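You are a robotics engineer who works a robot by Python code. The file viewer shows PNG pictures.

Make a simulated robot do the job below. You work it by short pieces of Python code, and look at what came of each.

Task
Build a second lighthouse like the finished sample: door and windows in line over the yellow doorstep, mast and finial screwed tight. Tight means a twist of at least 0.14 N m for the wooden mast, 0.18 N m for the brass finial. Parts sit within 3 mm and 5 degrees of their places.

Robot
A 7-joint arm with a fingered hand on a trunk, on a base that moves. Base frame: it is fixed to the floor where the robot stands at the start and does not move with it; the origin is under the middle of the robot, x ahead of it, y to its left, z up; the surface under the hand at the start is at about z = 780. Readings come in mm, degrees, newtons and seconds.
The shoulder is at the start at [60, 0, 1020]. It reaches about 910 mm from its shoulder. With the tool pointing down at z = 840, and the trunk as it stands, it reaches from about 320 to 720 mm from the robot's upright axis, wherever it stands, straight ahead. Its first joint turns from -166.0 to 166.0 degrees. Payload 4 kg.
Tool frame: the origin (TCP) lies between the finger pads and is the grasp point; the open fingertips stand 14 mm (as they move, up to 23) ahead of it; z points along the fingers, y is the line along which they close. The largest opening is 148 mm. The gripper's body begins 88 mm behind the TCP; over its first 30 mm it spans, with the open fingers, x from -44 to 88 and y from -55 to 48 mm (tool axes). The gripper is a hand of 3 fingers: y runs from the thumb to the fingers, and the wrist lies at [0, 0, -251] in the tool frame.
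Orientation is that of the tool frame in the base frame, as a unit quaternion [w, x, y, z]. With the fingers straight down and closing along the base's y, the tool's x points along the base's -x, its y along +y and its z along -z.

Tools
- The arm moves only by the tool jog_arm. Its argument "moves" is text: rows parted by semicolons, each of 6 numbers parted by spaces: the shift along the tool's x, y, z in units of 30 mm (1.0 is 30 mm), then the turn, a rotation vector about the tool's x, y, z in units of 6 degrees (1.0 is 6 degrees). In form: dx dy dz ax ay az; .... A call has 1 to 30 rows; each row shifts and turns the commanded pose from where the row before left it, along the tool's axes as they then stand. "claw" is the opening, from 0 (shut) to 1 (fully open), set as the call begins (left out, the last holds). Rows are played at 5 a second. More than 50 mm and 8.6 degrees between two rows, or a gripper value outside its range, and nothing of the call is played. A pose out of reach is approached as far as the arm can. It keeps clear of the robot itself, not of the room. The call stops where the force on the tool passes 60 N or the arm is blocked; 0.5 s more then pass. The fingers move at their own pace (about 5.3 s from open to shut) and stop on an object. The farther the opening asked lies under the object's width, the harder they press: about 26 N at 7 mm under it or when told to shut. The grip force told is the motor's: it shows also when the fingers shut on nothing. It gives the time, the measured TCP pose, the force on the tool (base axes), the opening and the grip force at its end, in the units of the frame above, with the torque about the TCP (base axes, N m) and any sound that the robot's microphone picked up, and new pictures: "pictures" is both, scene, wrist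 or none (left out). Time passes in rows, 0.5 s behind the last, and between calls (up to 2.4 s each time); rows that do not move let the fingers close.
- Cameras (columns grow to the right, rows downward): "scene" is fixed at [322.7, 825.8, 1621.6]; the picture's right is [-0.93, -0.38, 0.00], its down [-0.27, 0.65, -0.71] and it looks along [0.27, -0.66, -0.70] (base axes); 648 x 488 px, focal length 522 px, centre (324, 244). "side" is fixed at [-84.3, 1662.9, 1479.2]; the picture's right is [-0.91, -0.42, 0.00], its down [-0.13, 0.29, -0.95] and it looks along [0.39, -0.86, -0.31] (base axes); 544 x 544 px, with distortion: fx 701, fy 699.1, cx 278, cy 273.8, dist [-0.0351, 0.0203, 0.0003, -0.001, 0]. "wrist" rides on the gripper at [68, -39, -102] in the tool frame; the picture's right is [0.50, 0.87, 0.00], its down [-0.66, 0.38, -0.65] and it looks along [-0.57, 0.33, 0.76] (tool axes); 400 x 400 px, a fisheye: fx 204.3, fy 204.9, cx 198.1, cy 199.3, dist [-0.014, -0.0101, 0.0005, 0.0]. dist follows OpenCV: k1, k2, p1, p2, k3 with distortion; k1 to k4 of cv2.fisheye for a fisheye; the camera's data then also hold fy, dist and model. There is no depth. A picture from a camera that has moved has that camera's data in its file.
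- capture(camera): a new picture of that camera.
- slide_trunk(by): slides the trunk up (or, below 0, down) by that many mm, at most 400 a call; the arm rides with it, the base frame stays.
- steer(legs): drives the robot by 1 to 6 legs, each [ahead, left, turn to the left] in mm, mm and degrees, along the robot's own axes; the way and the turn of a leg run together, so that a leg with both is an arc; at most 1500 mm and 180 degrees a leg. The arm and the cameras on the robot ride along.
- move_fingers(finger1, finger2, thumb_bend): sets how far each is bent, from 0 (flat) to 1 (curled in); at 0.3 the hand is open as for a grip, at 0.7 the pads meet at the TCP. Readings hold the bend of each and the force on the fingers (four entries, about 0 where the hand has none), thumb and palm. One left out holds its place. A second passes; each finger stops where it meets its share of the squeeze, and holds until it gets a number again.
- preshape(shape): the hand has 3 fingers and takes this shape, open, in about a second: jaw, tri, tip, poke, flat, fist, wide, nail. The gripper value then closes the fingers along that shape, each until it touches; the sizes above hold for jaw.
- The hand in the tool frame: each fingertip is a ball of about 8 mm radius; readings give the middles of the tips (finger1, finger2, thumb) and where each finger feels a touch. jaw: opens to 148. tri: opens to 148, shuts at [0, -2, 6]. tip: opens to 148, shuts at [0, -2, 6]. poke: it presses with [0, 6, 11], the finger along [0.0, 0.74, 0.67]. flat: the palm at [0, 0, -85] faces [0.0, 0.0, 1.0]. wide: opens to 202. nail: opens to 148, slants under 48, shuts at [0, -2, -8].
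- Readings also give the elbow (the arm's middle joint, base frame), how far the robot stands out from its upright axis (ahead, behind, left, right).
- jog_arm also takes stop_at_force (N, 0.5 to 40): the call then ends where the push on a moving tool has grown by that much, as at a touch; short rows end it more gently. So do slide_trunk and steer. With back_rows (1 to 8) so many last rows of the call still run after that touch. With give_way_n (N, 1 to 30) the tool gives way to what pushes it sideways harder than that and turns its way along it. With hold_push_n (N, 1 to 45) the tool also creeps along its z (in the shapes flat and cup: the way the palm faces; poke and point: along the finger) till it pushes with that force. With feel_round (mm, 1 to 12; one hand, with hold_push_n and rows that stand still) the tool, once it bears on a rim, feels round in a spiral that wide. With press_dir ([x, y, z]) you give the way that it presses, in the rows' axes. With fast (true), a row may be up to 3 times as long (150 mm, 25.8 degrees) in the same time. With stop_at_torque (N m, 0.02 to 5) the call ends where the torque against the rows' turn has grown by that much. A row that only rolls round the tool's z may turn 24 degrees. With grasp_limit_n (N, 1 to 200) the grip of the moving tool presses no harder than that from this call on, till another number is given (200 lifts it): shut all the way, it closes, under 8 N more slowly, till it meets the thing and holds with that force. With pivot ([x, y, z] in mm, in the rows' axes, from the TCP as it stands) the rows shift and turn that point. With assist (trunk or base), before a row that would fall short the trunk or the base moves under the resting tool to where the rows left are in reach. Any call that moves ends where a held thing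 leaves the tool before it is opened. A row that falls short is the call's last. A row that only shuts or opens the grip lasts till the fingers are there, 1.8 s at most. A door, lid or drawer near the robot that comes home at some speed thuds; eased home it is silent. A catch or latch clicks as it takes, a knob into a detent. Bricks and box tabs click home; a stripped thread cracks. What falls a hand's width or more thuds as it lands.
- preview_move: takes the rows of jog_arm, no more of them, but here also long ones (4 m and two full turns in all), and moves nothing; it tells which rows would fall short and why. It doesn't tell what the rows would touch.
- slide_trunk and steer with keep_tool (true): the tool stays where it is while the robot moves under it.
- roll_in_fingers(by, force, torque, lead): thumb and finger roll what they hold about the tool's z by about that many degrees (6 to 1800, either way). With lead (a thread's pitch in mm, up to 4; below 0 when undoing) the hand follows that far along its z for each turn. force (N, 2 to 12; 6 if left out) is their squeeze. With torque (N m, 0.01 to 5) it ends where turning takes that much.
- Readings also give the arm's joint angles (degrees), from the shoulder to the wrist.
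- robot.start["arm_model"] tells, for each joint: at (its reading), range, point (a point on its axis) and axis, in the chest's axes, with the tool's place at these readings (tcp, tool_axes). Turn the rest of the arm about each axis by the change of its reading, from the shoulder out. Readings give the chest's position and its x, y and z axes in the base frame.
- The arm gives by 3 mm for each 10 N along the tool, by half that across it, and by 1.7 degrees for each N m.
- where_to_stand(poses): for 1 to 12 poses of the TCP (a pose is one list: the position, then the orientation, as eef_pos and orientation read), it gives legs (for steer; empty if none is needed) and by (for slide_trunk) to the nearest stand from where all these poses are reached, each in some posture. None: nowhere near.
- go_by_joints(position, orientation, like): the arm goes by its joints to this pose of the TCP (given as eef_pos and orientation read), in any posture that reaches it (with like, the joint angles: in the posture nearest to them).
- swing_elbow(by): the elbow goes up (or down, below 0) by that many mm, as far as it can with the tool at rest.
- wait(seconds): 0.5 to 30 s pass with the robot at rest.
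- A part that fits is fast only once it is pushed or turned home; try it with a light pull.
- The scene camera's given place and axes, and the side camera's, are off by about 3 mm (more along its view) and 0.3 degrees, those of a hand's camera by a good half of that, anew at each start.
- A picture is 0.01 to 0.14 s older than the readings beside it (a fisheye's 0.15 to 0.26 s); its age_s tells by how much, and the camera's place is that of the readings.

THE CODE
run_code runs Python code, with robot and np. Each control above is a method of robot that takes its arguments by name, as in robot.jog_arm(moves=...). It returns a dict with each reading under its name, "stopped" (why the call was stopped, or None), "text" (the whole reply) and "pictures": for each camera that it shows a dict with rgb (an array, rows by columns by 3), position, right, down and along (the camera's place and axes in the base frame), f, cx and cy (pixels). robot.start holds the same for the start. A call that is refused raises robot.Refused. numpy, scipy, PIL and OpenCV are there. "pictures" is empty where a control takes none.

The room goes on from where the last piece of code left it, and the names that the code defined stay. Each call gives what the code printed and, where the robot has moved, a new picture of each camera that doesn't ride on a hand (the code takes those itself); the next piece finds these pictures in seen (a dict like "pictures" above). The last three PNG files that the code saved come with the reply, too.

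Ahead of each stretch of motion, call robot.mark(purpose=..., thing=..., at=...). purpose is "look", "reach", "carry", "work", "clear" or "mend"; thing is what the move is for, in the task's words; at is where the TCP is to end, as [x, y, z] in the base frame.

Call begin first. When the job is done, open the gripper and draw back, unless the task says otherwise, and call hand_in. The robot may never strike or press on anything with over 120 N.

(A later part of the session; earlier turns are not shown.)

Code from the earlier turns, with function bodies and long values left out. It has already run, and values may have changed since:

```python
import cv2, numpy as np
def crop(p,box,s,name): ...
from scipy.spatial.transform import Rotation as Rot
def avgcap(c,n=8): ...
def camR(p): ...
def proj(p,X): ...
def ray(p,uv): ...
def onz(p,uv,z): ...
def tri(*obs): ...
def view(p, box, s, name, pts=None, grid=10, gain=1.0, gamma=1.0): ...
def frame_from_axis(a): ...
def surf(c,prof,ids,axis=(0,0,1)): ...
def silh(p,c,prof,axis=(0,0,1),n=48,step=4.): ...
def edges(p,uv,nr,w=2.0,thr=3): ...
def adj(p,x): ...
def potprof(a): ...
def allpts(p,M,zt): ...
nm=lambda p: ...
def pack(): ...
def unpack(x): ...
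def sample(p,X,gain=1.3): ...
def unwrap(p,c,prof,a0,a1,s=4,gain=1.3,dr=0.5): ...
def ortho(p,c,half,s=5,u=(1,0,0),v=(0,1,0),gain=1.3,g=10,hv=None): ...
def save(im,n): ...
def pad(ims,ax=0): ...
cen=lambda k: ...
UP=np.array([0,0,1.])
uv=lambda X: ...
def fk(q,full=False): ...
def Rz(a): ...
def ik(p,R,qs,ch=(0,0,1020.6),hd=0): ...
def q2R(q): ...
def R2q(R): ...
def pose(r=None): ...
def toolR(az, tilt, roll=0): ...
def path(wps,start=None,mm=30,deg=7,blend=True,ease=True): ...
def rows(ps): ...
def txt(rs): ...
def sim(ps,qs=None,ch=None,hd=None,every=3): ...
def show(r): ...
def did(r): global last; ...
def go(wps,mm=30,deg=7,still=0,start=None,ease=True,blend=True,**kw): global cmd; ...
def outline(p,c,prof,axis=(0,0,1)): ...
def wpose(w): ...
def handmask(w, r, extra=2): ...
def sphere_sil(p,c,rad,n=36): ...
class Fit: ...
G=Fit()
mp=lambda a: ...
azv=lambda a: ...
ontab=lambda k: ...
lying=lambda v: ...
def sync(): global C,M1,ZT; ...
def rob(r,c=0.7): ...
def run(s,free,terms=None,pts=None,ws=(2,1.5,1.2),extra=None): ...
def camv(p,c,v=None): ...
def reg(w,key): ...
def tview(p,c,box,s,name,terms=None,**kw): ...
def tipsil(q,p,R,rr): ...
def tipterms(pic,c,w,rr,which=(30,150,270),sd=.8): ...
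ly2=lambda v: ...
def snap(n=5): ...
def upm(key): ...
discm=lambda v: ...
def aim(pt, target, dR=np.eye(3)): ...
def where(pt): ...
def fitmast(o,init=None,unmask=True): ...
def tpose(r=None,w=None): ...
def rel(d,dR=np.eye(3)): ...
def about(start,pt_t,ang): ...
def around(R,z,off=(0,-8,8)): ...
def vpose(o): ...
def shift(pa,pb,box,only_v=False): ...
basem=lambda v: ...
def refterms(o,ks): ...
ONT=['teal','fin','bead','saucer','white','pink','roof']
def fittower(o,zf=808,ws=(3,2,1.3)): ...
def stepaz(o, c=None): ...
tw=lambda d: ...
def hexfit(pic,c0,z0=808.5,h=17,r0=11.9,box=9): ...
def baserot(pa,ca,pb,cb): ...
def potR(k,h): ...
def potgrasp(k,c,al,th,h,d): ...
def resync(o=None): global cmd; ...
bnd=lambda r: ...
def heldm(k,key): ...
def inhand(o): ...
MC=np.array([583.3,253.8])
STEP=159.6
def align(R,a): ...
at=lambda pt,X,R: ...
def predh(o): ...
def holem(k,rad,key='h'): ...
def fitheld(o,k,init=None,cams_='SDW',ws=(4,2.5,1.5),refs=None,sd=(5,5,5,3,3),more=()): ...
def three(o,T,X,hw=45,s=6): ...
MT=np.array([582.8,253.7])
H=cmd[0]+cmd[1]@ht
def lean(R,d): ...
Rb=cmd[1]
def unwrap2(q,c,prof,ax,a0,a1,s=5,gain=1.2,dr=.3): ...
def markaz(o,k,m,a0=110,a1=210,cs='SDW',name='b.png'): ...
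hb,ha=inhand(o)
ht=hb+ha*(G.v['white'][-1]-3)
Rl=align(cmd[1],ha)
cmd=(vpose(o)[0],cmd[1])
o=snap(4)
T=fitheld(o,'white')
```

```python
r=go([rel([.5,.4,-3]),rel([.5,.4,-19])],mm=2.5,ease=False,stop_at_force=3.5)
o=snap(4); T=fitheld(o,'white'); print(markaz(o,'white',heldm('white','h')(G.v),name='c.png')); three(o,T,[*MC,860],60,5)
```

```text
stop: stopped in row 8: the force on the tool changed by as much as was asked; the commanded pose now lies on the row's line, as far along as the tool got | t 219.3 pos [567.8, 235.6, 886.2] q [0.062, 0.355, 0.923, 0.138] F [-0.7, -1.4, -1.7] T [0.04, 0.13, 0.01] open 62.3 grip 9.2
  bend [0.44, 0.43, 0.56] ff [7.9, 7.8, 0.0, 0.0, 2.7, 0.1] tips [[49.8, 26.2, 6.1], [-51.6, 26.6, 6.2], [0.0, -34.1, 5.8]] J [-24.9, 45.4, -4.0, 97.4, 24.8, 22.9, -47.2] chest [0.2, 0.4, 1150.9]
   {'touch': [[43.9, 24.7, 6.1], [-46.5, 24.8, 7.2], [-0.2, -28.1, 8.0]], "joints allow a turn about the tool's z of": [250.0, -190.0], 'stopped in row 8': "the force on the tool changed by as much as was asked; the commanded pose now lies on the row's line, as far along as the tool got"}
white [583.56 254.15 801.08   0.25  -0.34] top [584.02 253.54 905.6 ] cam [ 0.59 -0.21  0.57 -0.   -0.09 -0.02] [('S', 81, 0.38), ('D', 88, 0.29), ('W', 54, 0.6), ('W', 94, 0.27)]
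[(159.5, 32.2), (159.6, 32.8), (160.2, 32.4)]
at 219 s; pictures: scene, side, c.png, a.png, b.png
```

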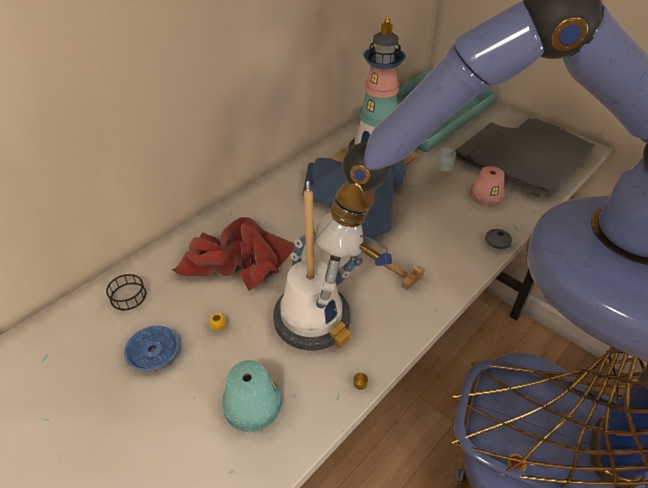

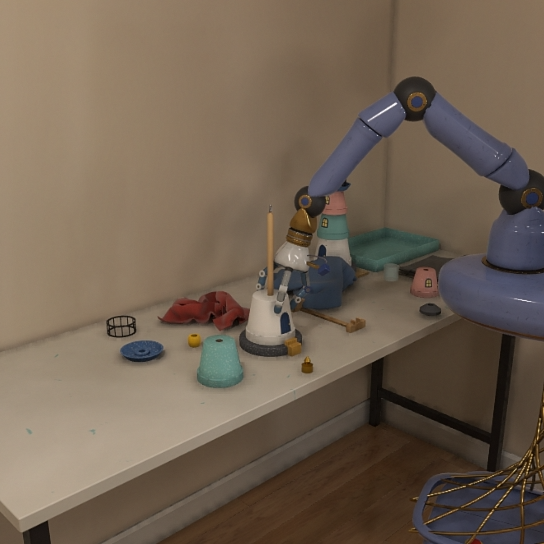

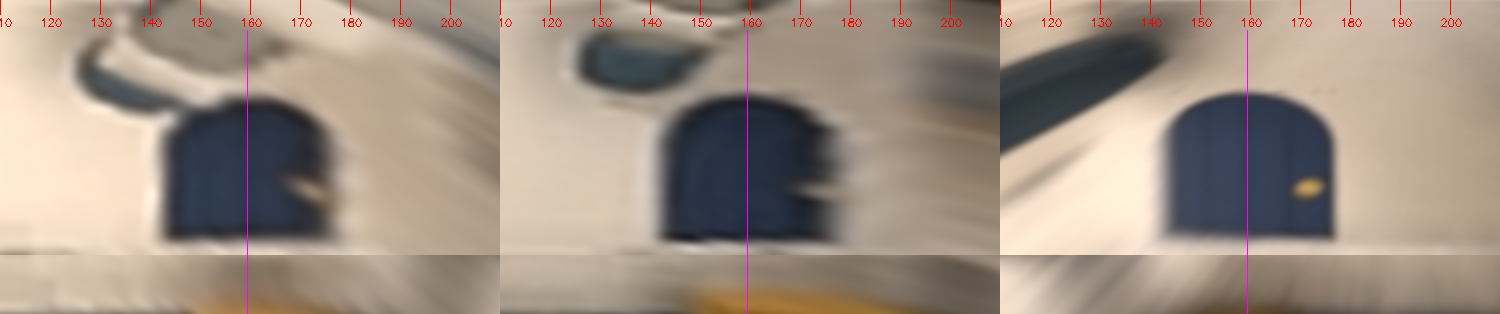

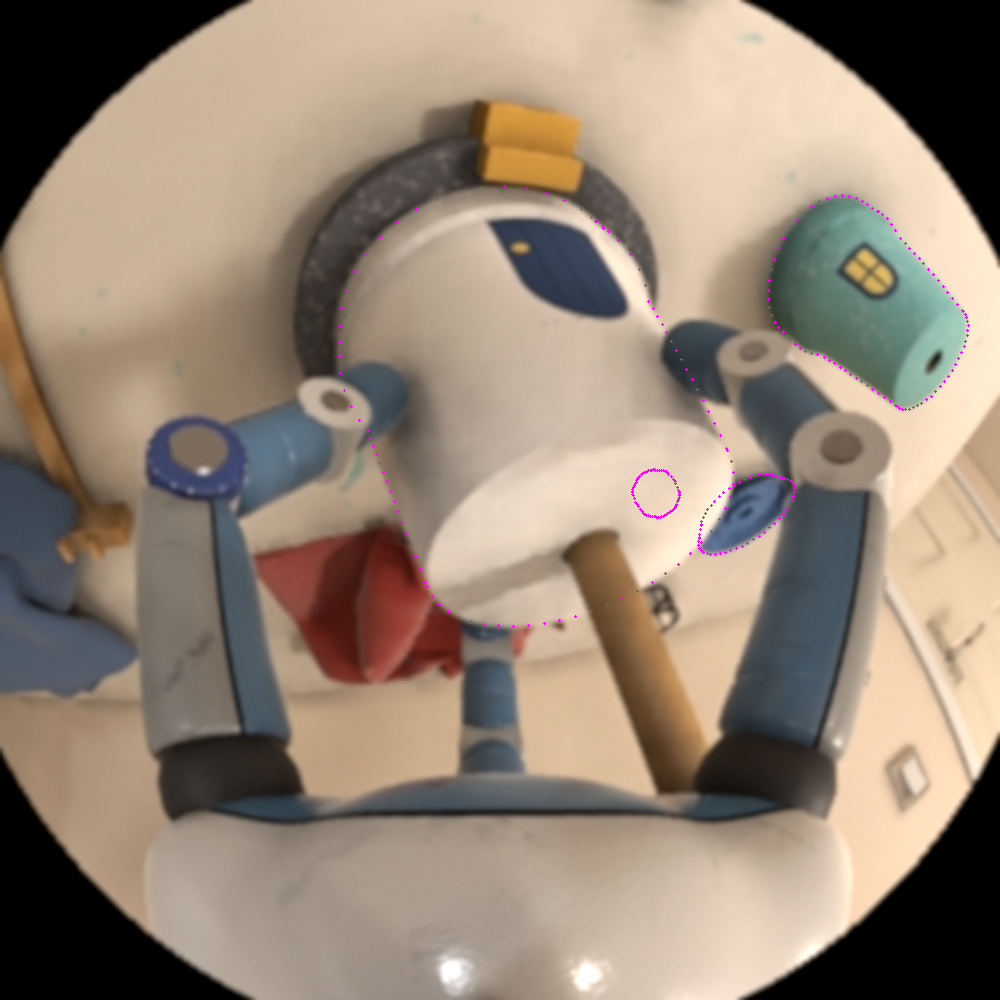

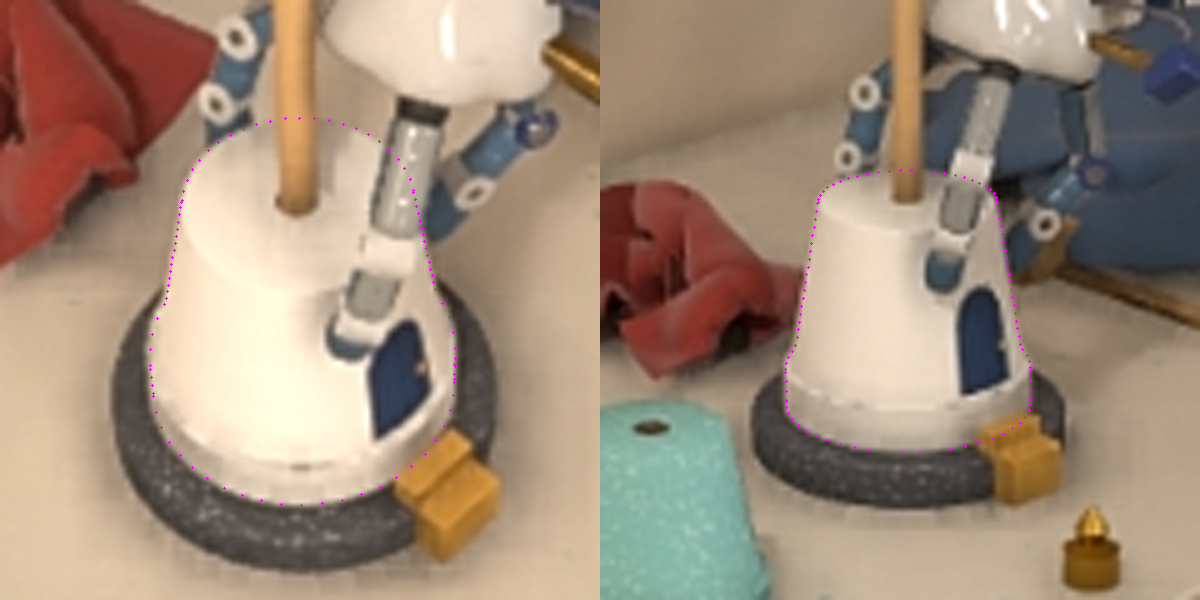

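```python
resync(o); ct=np.array(ontab('teal')(G.v)[0]); al=46
pg,Rg,rf,rt=potgrasp('teal',ct,al,24,72,2.5); print(pg,rf,rt)
wps=[(np.array([512,205,932.]),cmd[1]),(np.array([458,290,945.]),cmd[1]),(np.array([535,412,930.]),Rg),(pg+UP*42,Rg)]
def handpts(rr):
    out=[]
    for a in (30,150,270):
        e=azv(a); J=[e*35+[0,0,-90],e*np.interp(rr,[8,37,82],[45,60,68])+[0,0,-38],e*np.interp(rr,[8,37,82],[24,52,80])+[0,0,-9],e*rr+[0,0,6]]
        out+=[x+(y-x)*s for x,y in zip(J,J[1:]) for s in np.linspace(0,1,5)]
    out+=[azv(a)*36+[0,0,z] for a in range(0,360,30) for z in(-97,-130,-170,-210,-251)]+[np.array([76,-44,-112.])]
    return np.array(out)
def clear(ps,rr,prof):
    # least gap between the hand and the tower; prof: heights and radii
    g=[]
    for p,R in ps:
        X=p+handpts(rr)@R.T; d=np.hypot(*(X[:,:2]-MC).T); zz=np.linspace(780,prof[-1][0],170); rad=np.interp(zz,*np.array(prof).T)
        g.append(round(float(np.hypot(np.maximum(d[:,None]-rad,0),X[:,2:3]-zz).min()-10)))
    return g
prof1=[(780,88),(812,88),(813,59),(905,42),(906,7),(1123,7)]
ps=path(wps,start=cmd); print(clear(ps,64,prof1)); sim(ps+[(pg,Rg)],every=4); t=robot.preview_move(moves=txt(rows(ps+[(pg,Rg)])))['text']; print(t)
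```

```text
[591.29 446.19 846.6 ] 49.49010437053961 31.0292034418028
[1, 2, 10, 26, 32, 34, 38, 43, 48, 55, 67, 82, 91, 86, 76, 72]
0 [568. 236. 887.] [-25.  45.  -4.  97.  25.  23. -47.] 0.0 elbow [ 302.  111. 1361.]
4 [493. 216. 938.] [-26.  30.  -4. 116.  25.  20. -47.] 0.0 elbow [ 241.   88. 1423.]
8 [466. 324. 944.] [-45.  33. -10. 110.  23.  20. -30.] 0.0 elbow [ 215.  147. 1414.]
12 [538. 415. 929.] [-47.  48. -11.  86.  24.  24. -25.] 0.0 elbow [ 251.  196. 1352.]
16 [591. 446. 847.] [-44.  66. -11.  65.  25.  27. -24.] 0.0 elbow [ 295.  222. 1255.]
every row is in reach
fingertips at the last pose, as now bent (base frame): [[575.0, 499.0, 852.0], [648.0, 429.0, 852.0], [572.0, 425.0, 827.0]]
at 219 s; pictures: scene, side
```

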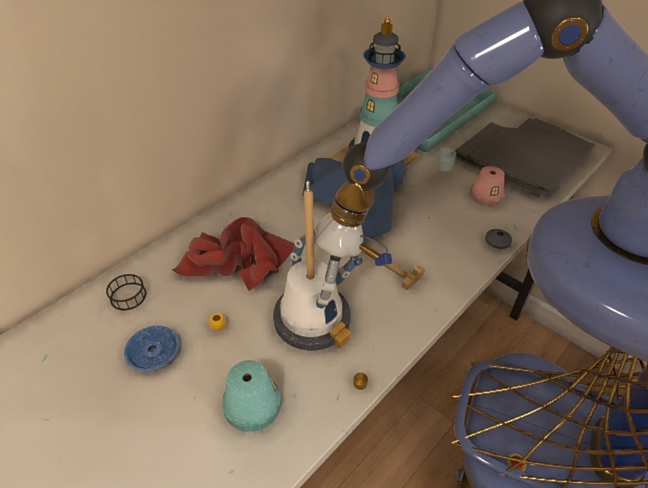

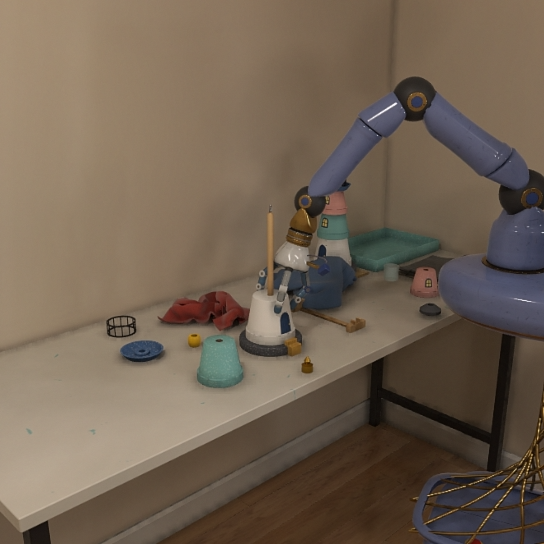

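```python
robot.mark(purpose='clear',thing='white pot with the door',at=[512.,205.,932.])
r=did(robot.move_fingers(finger1=bnd(68),finger2=bnd(68),thumb_bend=bnd(46)))
robot.mark(purpose='reach',thing='teal pot with a window',at=[float(x) for x in pg])
r=go(wps)
def look(ks,n=4):
    o=snap(n); T=refterms(o,ks); G.run([o['W']['key']],T,[],ws=(3,2,1.3)); print(G.v[o['W']['key']],'pose-cmd',vpose(o)[0]-cmd[0],np.degrees(Rot.from_matrix(vpose(o)[1]@cmd[1].T).as_rotvec()),G.rms)
    tview(o['W'],'W',(0,0,400,400),2.5,'a.png',T); return o
o=look(['teal','bead','saucer','fin'])
T=fitheld(o,'white',np.r_[MC,800.5,0,0],refs=['teal']); print(markaz(o,'white',heldm('white','h')(G.v),cs='SD')); HW=G.v['h'].copy()
print(markaz(o,'teal',ontab('teal')(G.v),170,270,'W','c.png'))
```

```text
stop: None | t 220.6 pos [568.0, 235.5, 885.6] q [0.064, 0.354, 0.923, 0.138] F [-0.3, 0.6, 0.0] T [-0.02, -0.01, -0.03] open 85.9 grip 0.1
  bend [0.37, 0.37, 0.44] ff [0.0, 0.0, 0.0, 0.1, 0.0, 0.0] tips [[59.4, 34.7, 5.9], [-60.2, 34.1, 5.8], [0.0, -47.4, 6.1]] J [-24.9, 45.4, -4.0, 97.7, 24.8, 22.5, -47.2] chest [0.1, 0.4, 1150.9]
   {'mean force': [0.21, 0.18, -0.23]}
stop: None | t 224.2 pos [592.4, 444.8, 887.7] q [0.079, 0.367, 0.907, 0.192] F [0.7, 0.1, 0.1] T [0.0, -0.01, 0.0] open 86.3 grip 0.1
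  bend [0.37, 0.37, 0.44] ff [0.0, 0.0, 0.0, 0.0, 0.1, 0.0] tips [[59.4, 34.7, 5.9], [-60.2, 34.1, 5.8], [0.0, -47.4, 6.1]] J [-45.1, 61.2, -11.6, 66.4, 23.8, 30.6, -22.6] chest [0.1, 0.4, 1151.0]
   {"joints allow a turn about the tool's z of": [210.0, -190.0]}
  err [ 1.1 -1.4 -0.9] [-0.12 -0.07 -0.09]
[ 0.68 -1.62 -0.83 -0.24 -0.02 -0.03] pose-cmd [-1.46 -0.87 -0.67] [-0.13  0.25  0.11] [('W', 79, 0.33), ('W', 38, 0.64), ('W', 42, 0.42)]
white [583.27 254.57 801.06   0.57  -0.38] top [584.31 253.88 905.57] cam [ 0.63 -1.62 -0.8  -0.24 -0.04 -0.02] [('S', 47, 0.46), ('D', 77, 0.38), ('W', 32, 0.44), ('W', 80, 0.34)]
[(159.3, 33.0), (159.4, 33.2)]
[(221.6, 23.2)]
at 224 s; pictures: scene, side, a.png, b.png, c.png
```

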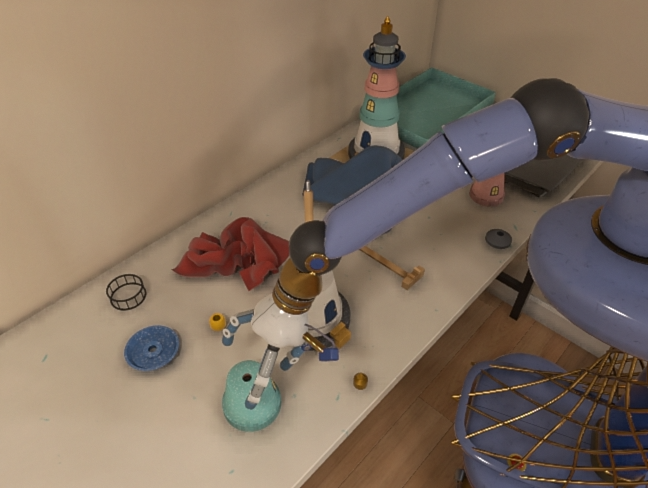

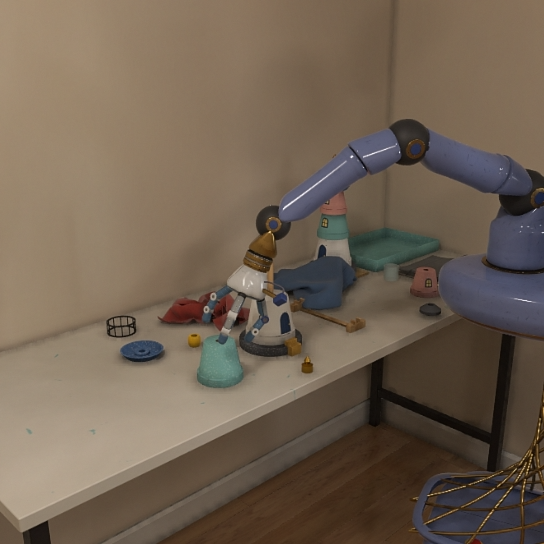

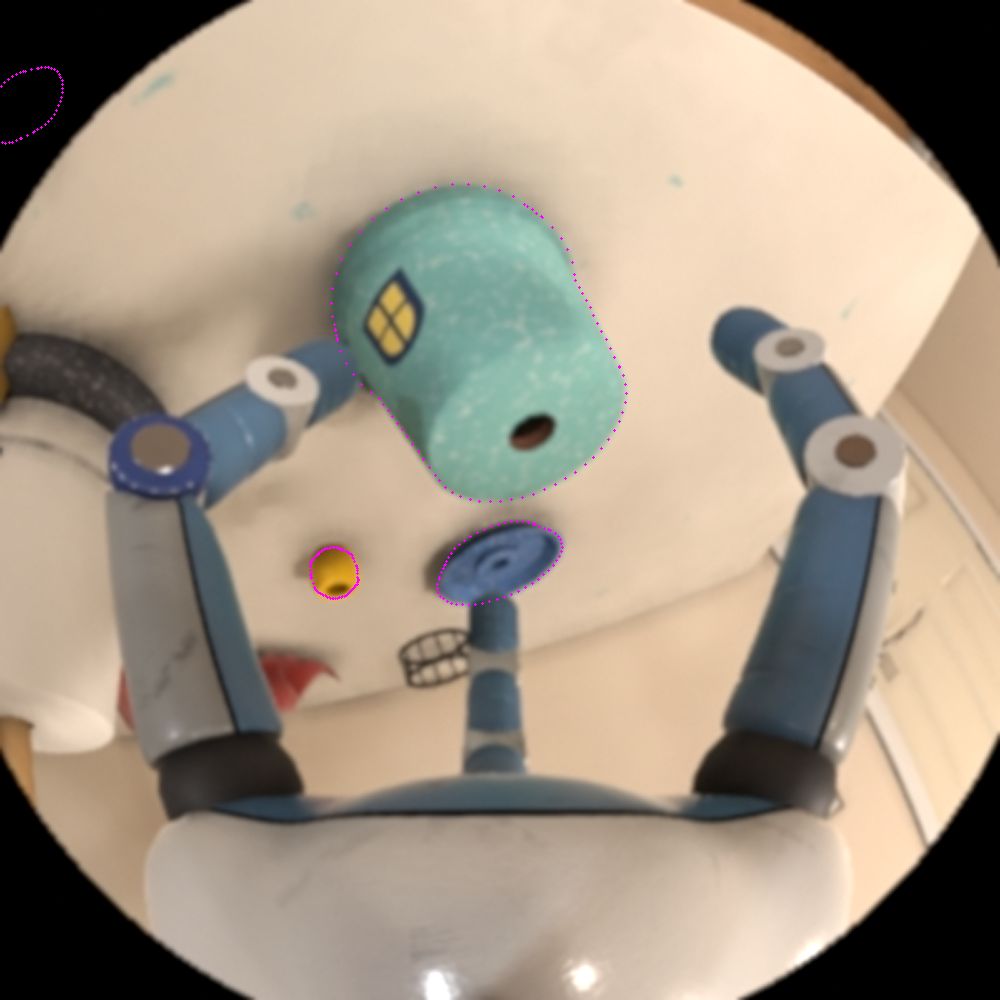

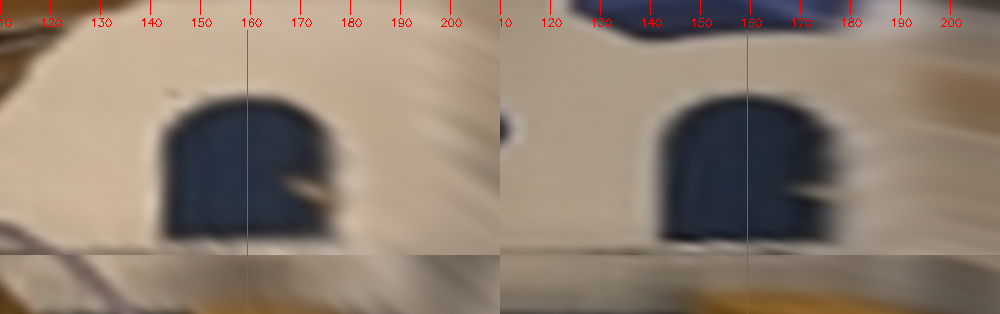

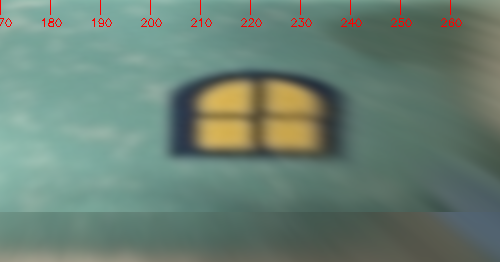

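```python
resync(o); r=go([(pg,Rg)],mm=20)
r=did(robot.move_fingers(finger1=bnd(rf-14),finger2=bnd(rf-14),thumb_bend=bnd(rt)))
if min(r['finger forces'][:2])>5:
    robot.mark(purpose='carry',thing='teal pot with a window',at=[563.,259.,965.])
    r=go([rel([0,0,45])],mm=14,still=2); ONT.remove('teal')
    o=snap(4); T=fitheld(o,'teal',np.r_[ct+[-2,-2,44],0,0]); hb,ha=inhand(o); three(o,T,ct+[0,0,90],60,5); print(markaz(o,'teal',heldm('teal','h')(G.v),170,270,'W','c.png'))
```

```text
stop: None | t 225.4 pos [591.4, 444.9, 847.4] q [0.079, 0.367, 0.907, 0.192] F [-0.6, -0.4, 0.4] T [-0.02, -0.01, 0.0] open 86.3 grip 0.0
  bend [0.37, 0.37, 0.44] ff [0.0, 0.0, 0.1, 0.1, 0.1, 0.0] tips [[59.4, 34.7, 5.9], [-60.2, 34.1, 5.8], [0.0, -47.4, 6.1]] J [-44.3, 66.0, -10.3, 64.5, 24.0, 27.5, -23.1] chest [0.1, 0.4, 1151.0]
   {"joints allow a turn about the tool's z of": [220.0, -190.0]}
  err [ 0.1 -1.3  0.8] [-0.12 -0.07 -0.09]
stop: None | t 226.6 pos [591.7, 445.7, 848.2] q [0.079, 0.365, 0.907, 0.193] F [1.0, 1.0, 3.1] T [0.01, -0.01, 0.06] open 53.1 grip 10.9
  bend [0.49, 0.49, 0.57] ff [9.3, 9.6, 0.1, 0.0, 2.1, 0.1] tips [[42.1, 20.7, 6.7], [-41.7, 20.2, 6.8], [0.2, -31.4, 6.2]] J [-44.3, 66.0, -10.3, 64.3, 24.0, 27.6, -23.1] chest [-0.0, 0.4, 1151.0]
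   {'mean force': [0.48, 0.68, 1.03], 'touch': [[36.6, 21.1, 8.1], [-36.1, 21.6, 7.9], [-0.1, -27.2, 9.4]]}
stop: None | t 228.1 pos [592.1, 445.6, 891.9] q [0.079, 0.368, 0.907, 0.191] F [1.0, -0.4, -1.4] T [-0.05, 0.04, 0.0] open 51.8 grip 9.2
  bend [0.49, 0.49, 0.57] ff [8.4, 8.5, 0.0, 0.0, 2.2, 0.1] tips [[40.9, 21.3, 7.3], [-41.6, 20.3, 7.8], [-0.7, -31.6, 6.2]] J [-45.0, 61.3, -11.4, 65.5, 22.9, 31.4, -21.6] chest [0.3, 0.5, 1151.0]
   {'mean force': [0.05, 0.01, -2.43], 'touch': [[34.7, 21.1, 8.1], [-36.5, 19.0, 7.6], [-0.5, -25.8, 8.7]], "joints allow a turn about the tool's z of": [210.0, -190.0]}
  err [ 0.8 -0.6  0.3] [-0.22 -0.01 -0.2 ]
teal [608.5  463.13 822.55  -2.37  -2.43] top [604.9  459.44 909.68] cam [ 0.6  -1.05 -0.17 -0.1  -0.05  0.03] [('S', 74, 0.35), ('D', 84, 0.33), ('W', 55, 0.21), ('W', 31, 0.48)]
in hand: base [-0.26 -6.95 73.24] axis [-0.    0.35 -0.94] axis at palm [ -0.87  51.65 -85.  ]
[(213.6, 10.4)]
at 228 s; pictures: scene, side, a.png, b.png, c.png
```

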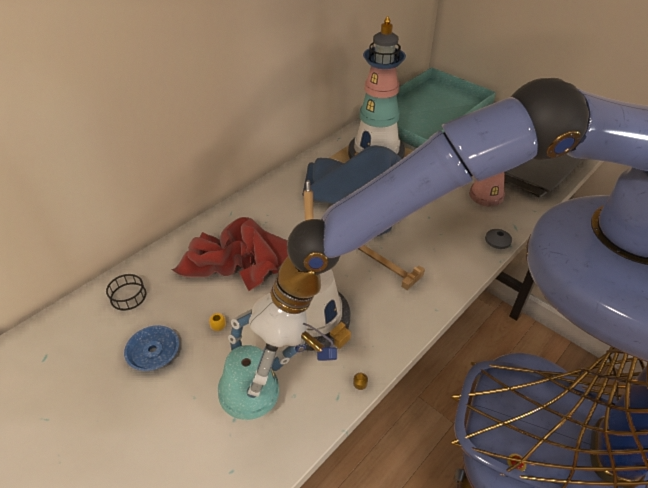

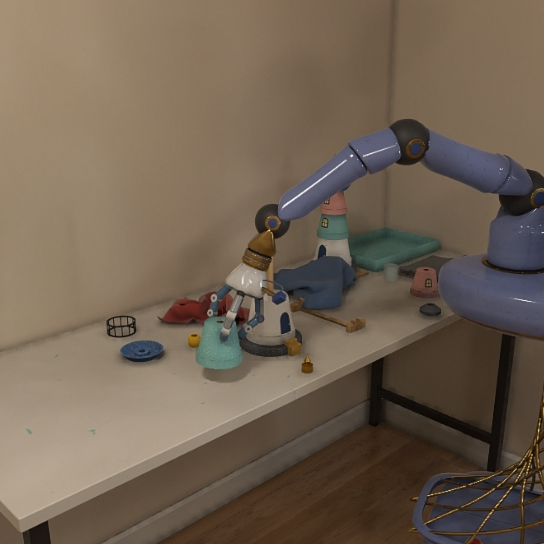

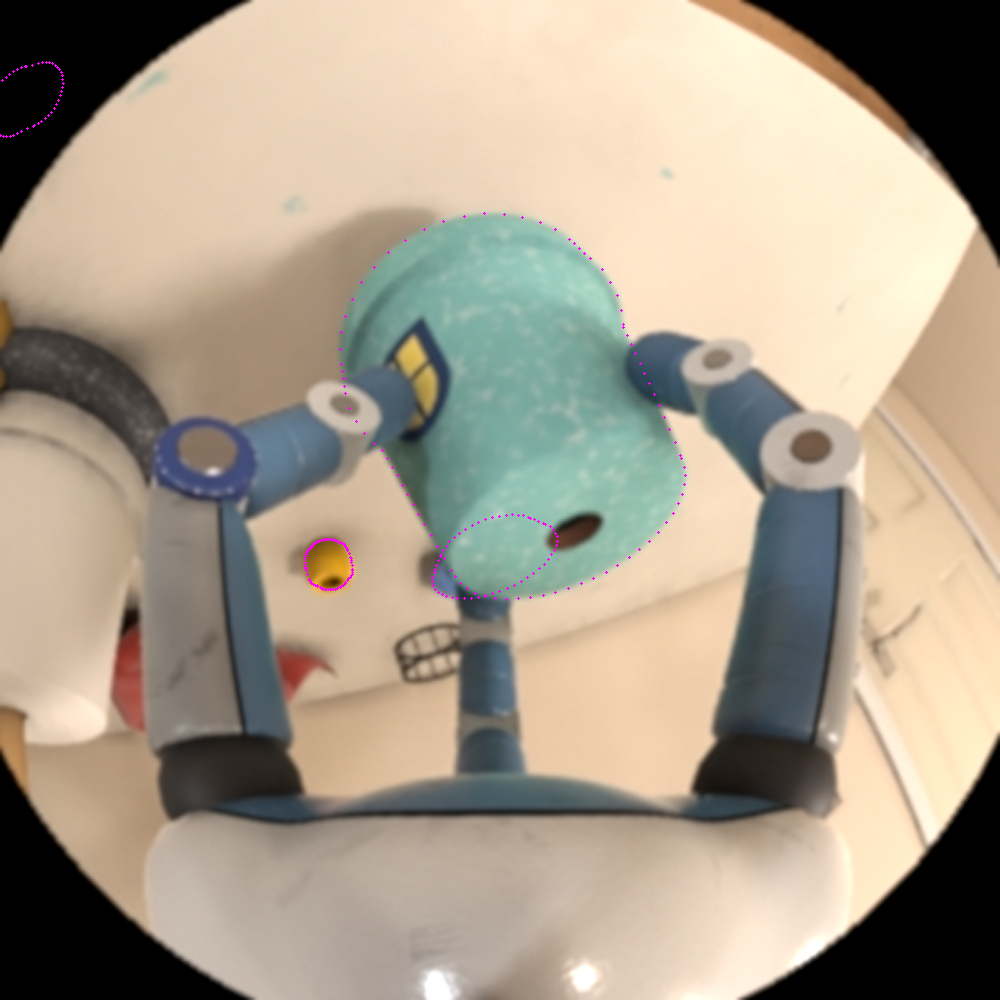

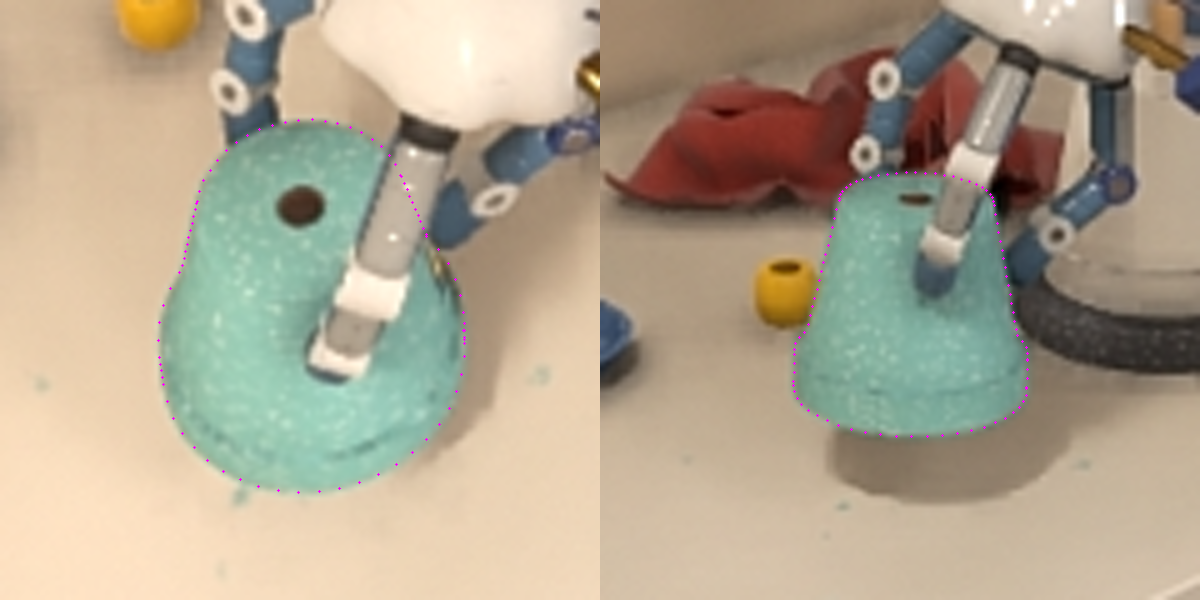

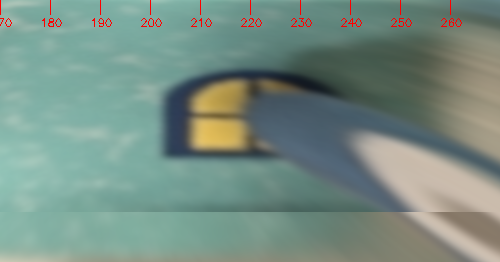

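```python
resync(o); ht=hb+ha*G.v['teal'][-1]; Rl=cmd[1]; dz=STEP-220.5
wps=[at(ht,[580,425,1090],Rz(-20)@Rl),at(ht,[578,345,1233],Rz(-45)@Rl),at(ht,[*MT,1224],Rz(dz)@Rl),at(ht,[*MT,1139],Rz(dz)@Rl)]
ps=path(wps,start=cmd,mm=28); t=robot.preview_move(moves=txt(rows(ps)[:30]))['text']; print(len(ps),t,clear(ps,48,prof1))
cl=[(round(np.linalg.norm((p+R@hb)[:2]-MC)),round((p+R@hb)[2])) for p,R in ps]; print(cl)
if t.startswith('every') and all(z>1135 for d,z in cl if 25<d<80):
    r=go(wps,mm=28)
    o=snap(4); T=fitheld(o,'teal'); hb,ha=inhand(o); three(o,T,[*MC,1120],60,5); print(markaz(o,'teal',heldm('teal','h')(G.v),name='c.png'))
```

```text
21 every row is in reach
fingertips at the last pose, as now bent (base frame): [[597.0, 291.0, 1122.0], [574.0, 211.0, 1121.0], [540.0, 264.0, 1102.0]] [84, 88, 98, 105, 108, 109, 109, 107, 99, 96, 93, 95, 98, 98, 88, 84, 73, 59, 45, 29, 25]
[(211, 823), (210, 836), (207, 863), (202, 891), (197, 918), (190, 945), (183, 972), (175, 999), (166, 1026), (157, 1052), (147, 1079), (135, 1105), (119, 1129), (96, 1145), (66, 1145), (36, 1143), (8, 1140), (5, 1122), (5, 1094), (5, 1066), (5, 1052)]
stop: None | t 232.6 pos [564.8, 258.3, 1119.1] q [0.163, 0.776, 0.596, 0.128] F [-0.2, -0.6, -2.5] T [0.02, 0.04, 0.04] open 51.8 grip 9.5
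  bend [0.49, 0.49, 0.57] ff [8.4, 8.6, 0.0, 0.0, 2.3, 0.0] tips [[40.9, 21.3, 7.3], [-41.6, 20.3, 7.8], [-0.7, -31.6, 6.2]] J [-66.6, 33.5, -47.2, 85.8, 10.1, 51.9, 38.5] chest [0.2, 0.4, 1151.0]
   {'touch': [[36.2, 21.1, 7.7], [-37.1, 18.8, 7.1], [-0.5, -26.1, 9.0]], "joints allow a turn about the tool's z of": [160.0, -240.0]}
  err [-0.8 -0.5 -2.6] [ 0.4  -0.26 -0.05]
teal [ 587.36  253.11 1049.86   -4.17    0.64] top [ 581.03  254.08 1136.91] cam [ 0.52 -0.56 -0.35 -0.02 -0.03 -0.06] [('S', 68, 0.64), ('D', 72, 0.45), ('W', 56, 0.26), ('W', 21, 0.39)]
in hand: base [-0.09 -6.74 73.18] axis [-0.    0.34 -0.94] axis at palm [ -0.78  49.63 -85.  ]
[(152.4, 12.4), (152.8, 13.6), (152.2, 10.0)]
at 233 s; pictures: scene, side, a.png, b.png, c.png
```

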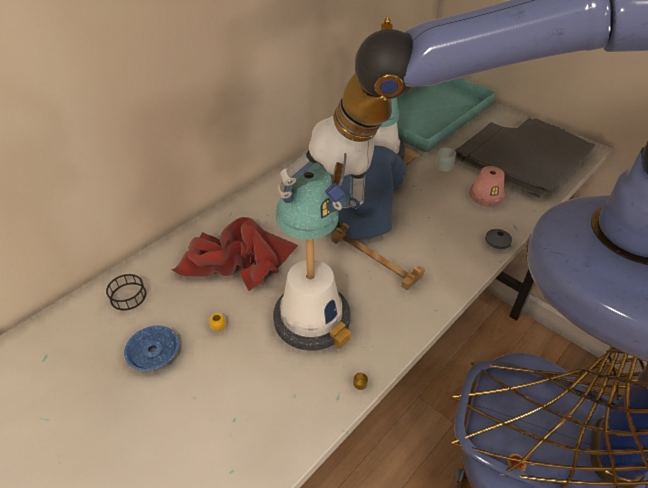

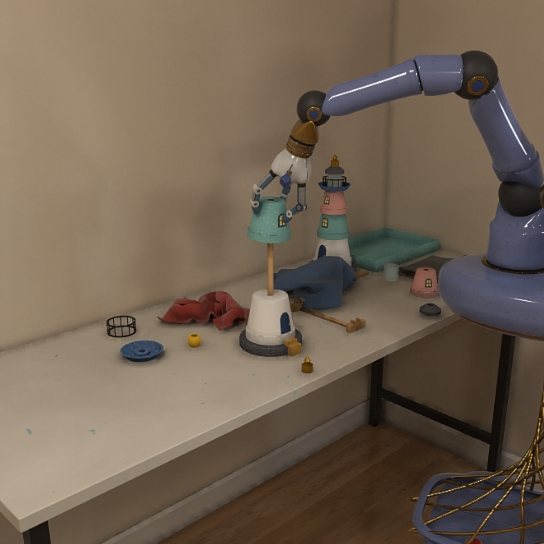

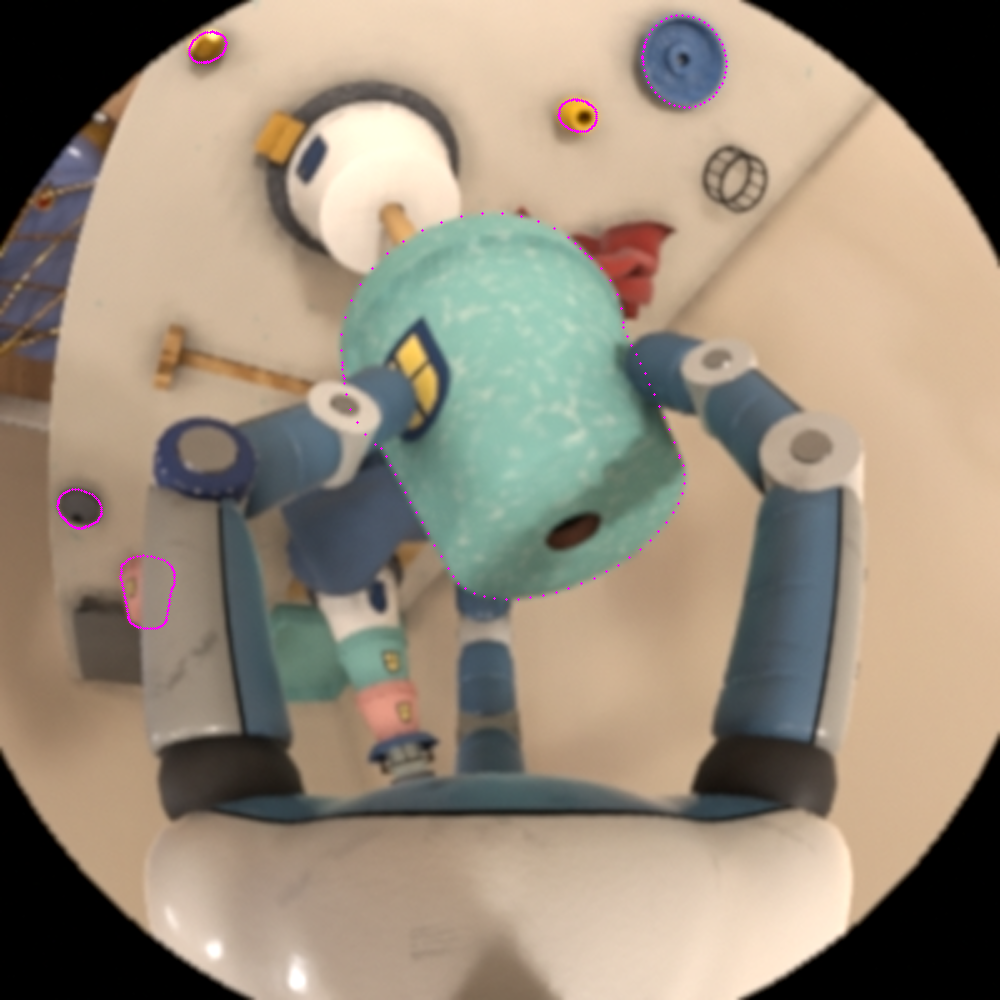

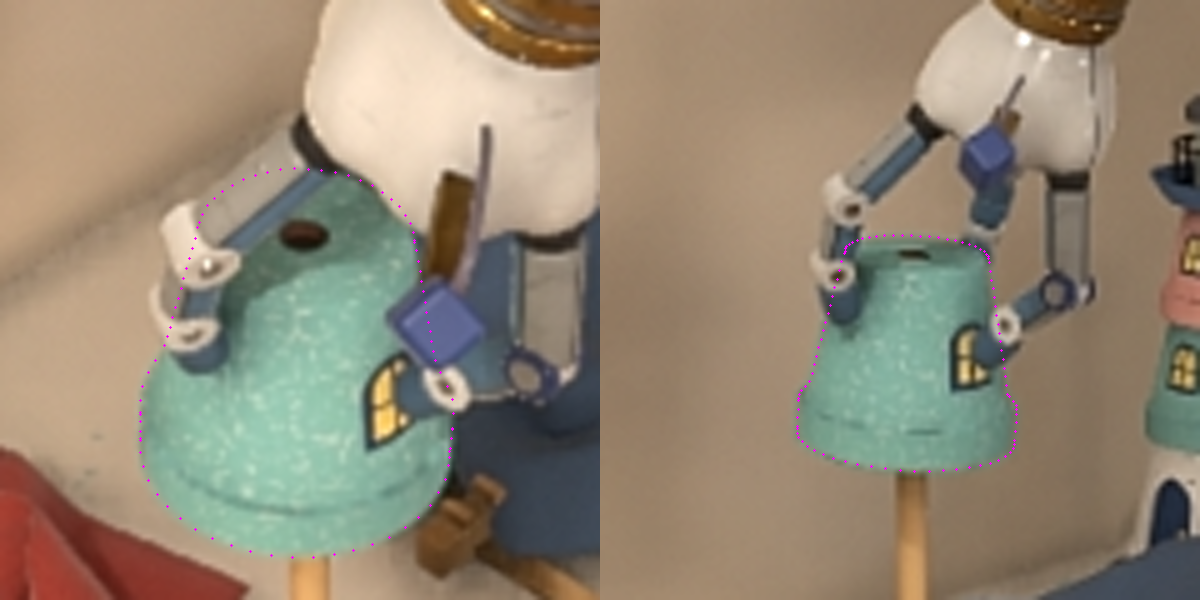

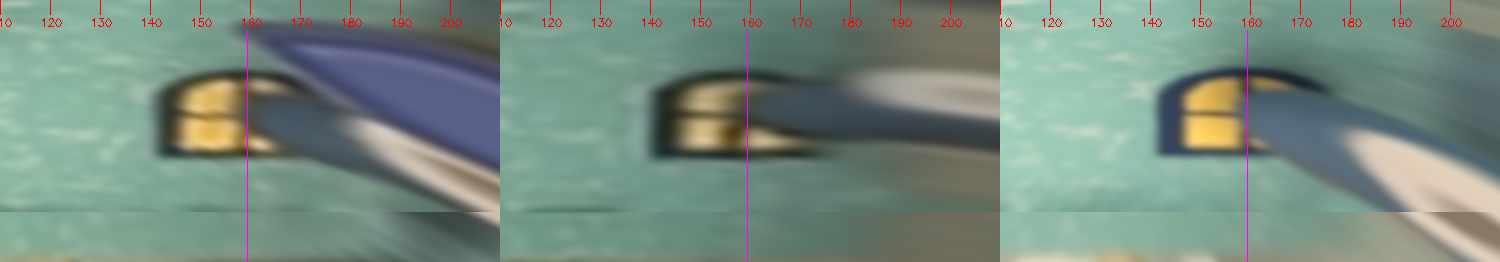

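```python
cmd=vpose(o); ht=hb+ha*(G.v['teal'][-1]-3); MT=np.array([583.5,253.8])
r=go([at(ht,[*MT,1128],lean(cmd[1],-1)),at(ht,[*MT,1112],lean(cmd[1],-1))],mm=6,stop_at_force=3)
def studview(o,k):
    ims=[]
    for c,hw in (('W',20),('S',10),('D',10)):
        q=camv(o[c],c); hm=holem(k,7.8)(G.v); u=proj(q,hm[0])[0].round().astype(int); ims.append(view(q,(u[0]-hw,u[1]-hw,u[0]+hw,u[1]+hw),240/hw,None,[outline(q,*hm),outline(q,hm[0],[(3,0),(3,max(.1,1123-hm[0][2]))])],grid=0,gain=1.2))
    save(pad(ims,1),'a.png')
o=snap(4); T=fitheld(o,'teal',more=[dict(p=o[c],c=c,m=holem('teal',7.8),sd=.5,nomask=1) for c in 'SW']); studview(o,'teal')
```

```text
stop: None | t 234.1 pos [567.1, 259.3, 1097.8] q [0.157, 0.777, 0.597, 0.125] F [0.0, -0.2, -2.8] T [0.02, 0.06, -0.02] open 51.8 grip 9.7
  bend [0.49, 0.49, 0.57] ff [8.4, 8.6, 0.1, 0.1, 2.1, 0.0] tips [[40.9, 21.3, 7.3], [-41.6, 20.3, 7.8], [-0.7, -31.6, 6.2]] J [-65.3, 34.7, -45.8, 86.9, 11.3, 49.9, 37.8] chest [0.2, 0.4, 1151.0]
   {'touch': [[35.9, 21.0, 7.7], [-36.6, 18.6, 7.8], [0.2, -26.2, 9.2]], "joints allow a turn about the tool's z of": [160.0, -240.0]}
  err [ 0.4  0.6 -0.1] [ 0.08 -0.38 -0.06]
teal [ 587.8   253.36 1029.25   -2.5    -0.59] top [ 583.99  252.46 1116.45] cam [ 1.06 -1.21 -0.17 -0.   -0.16 -0.13] [('S', 66, 0.64), ('D', 81, 0.48), ('W', 58, 0.34), ('S', 18, 0.32)]
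at 234 s; pictures: scene, side, a.png
```

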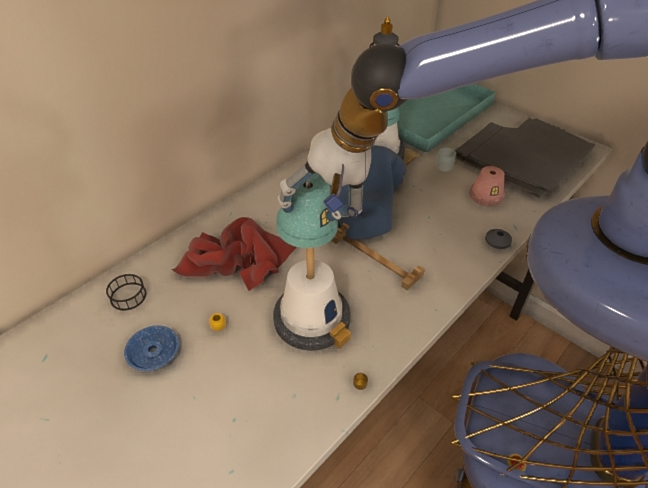

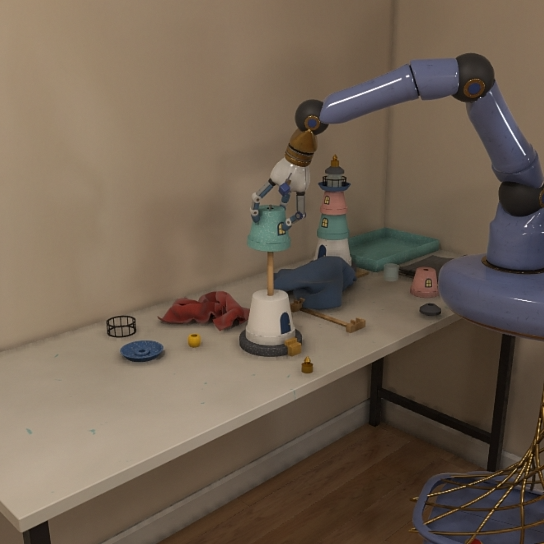

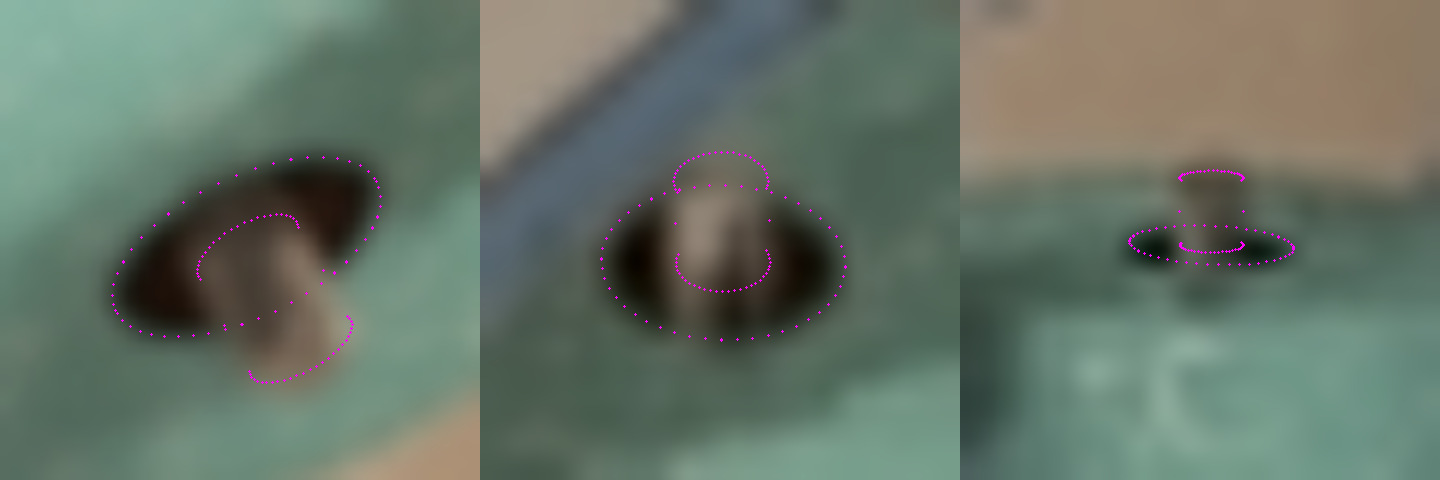

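```python
cmd=vpose(o); H=cmd[0]+cmd[1]@ht; Rb=cmd[1]; print(H)
r=go([at(ht,H+[-.2,.3,-6],Rb),at(ht,H+[-.2,.3,-88],Rb),at(ht,H+[-.2,.3,-117],lean(Rb,-2.4))],mm=7,stop_at_force=3.5)
o=snap(4); T=fitheld(o,'teal'); inhand(o); three(o,T,[*MC,950],60,5); print(markaz(o,'teal',heldm('teal','h')(G.v),name='c.png'))
```

```text
[ 582.98  253.72 1113.44]
stop: None | t 239.3 pos [567.5, 258.3, 981.6] q [0.139, 0.781, 0.599, 0.113] F [0.0, -0.4, -1.9] T [0.0, 0.07, 0.01] open 51.8 grip 9.7
  bend [0.49, 0.49, 0.57] ff [8.5, 8.6, 0.1, 0.0, 2.1, 0.0] tips [[40.9, 21.3, 7.3], [-41.6, 20.3, 7.8], [-0.7, -31.6, 6.2]] J [-60.4, 43.6, -39.0, 92.8, 18.0, 37.1, 35.2] chest [0.3, 0.4, 1151.0]
   {'touch': [[36.5, 20.9, 8.6], [-37.2, 19.1, 7.7], [-0.1, -26.3, 8.5]], "joints allow a turn about the tool's z of": [170.0, -260.0]}
  err [ 2.  -0.8 -1.5] [ 0.23 -0.11 -0.18]
teal [584.27 253.99 911.56  -0.99  -0.51] top [582.75 253.21 998.83] cam [ 1.03 -0.82  0.81  0.07  0.    0.  ] [('S', 61, 0.55), ('D', 71, 0.63), ('W', 54, 0.33), ('W', 18, 0.47)]
in hand: base [-0.31 -6.49 73.48] axis [-0.01  0.34 -0.94] axis at palm [ -1.53  50.31 -85.  ]
[(151.4, 11.2), (153.0, 14.0), (152.2, 10.0)]
at 239 s; pictures: scene, side, a.png, b.png, c.png
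```

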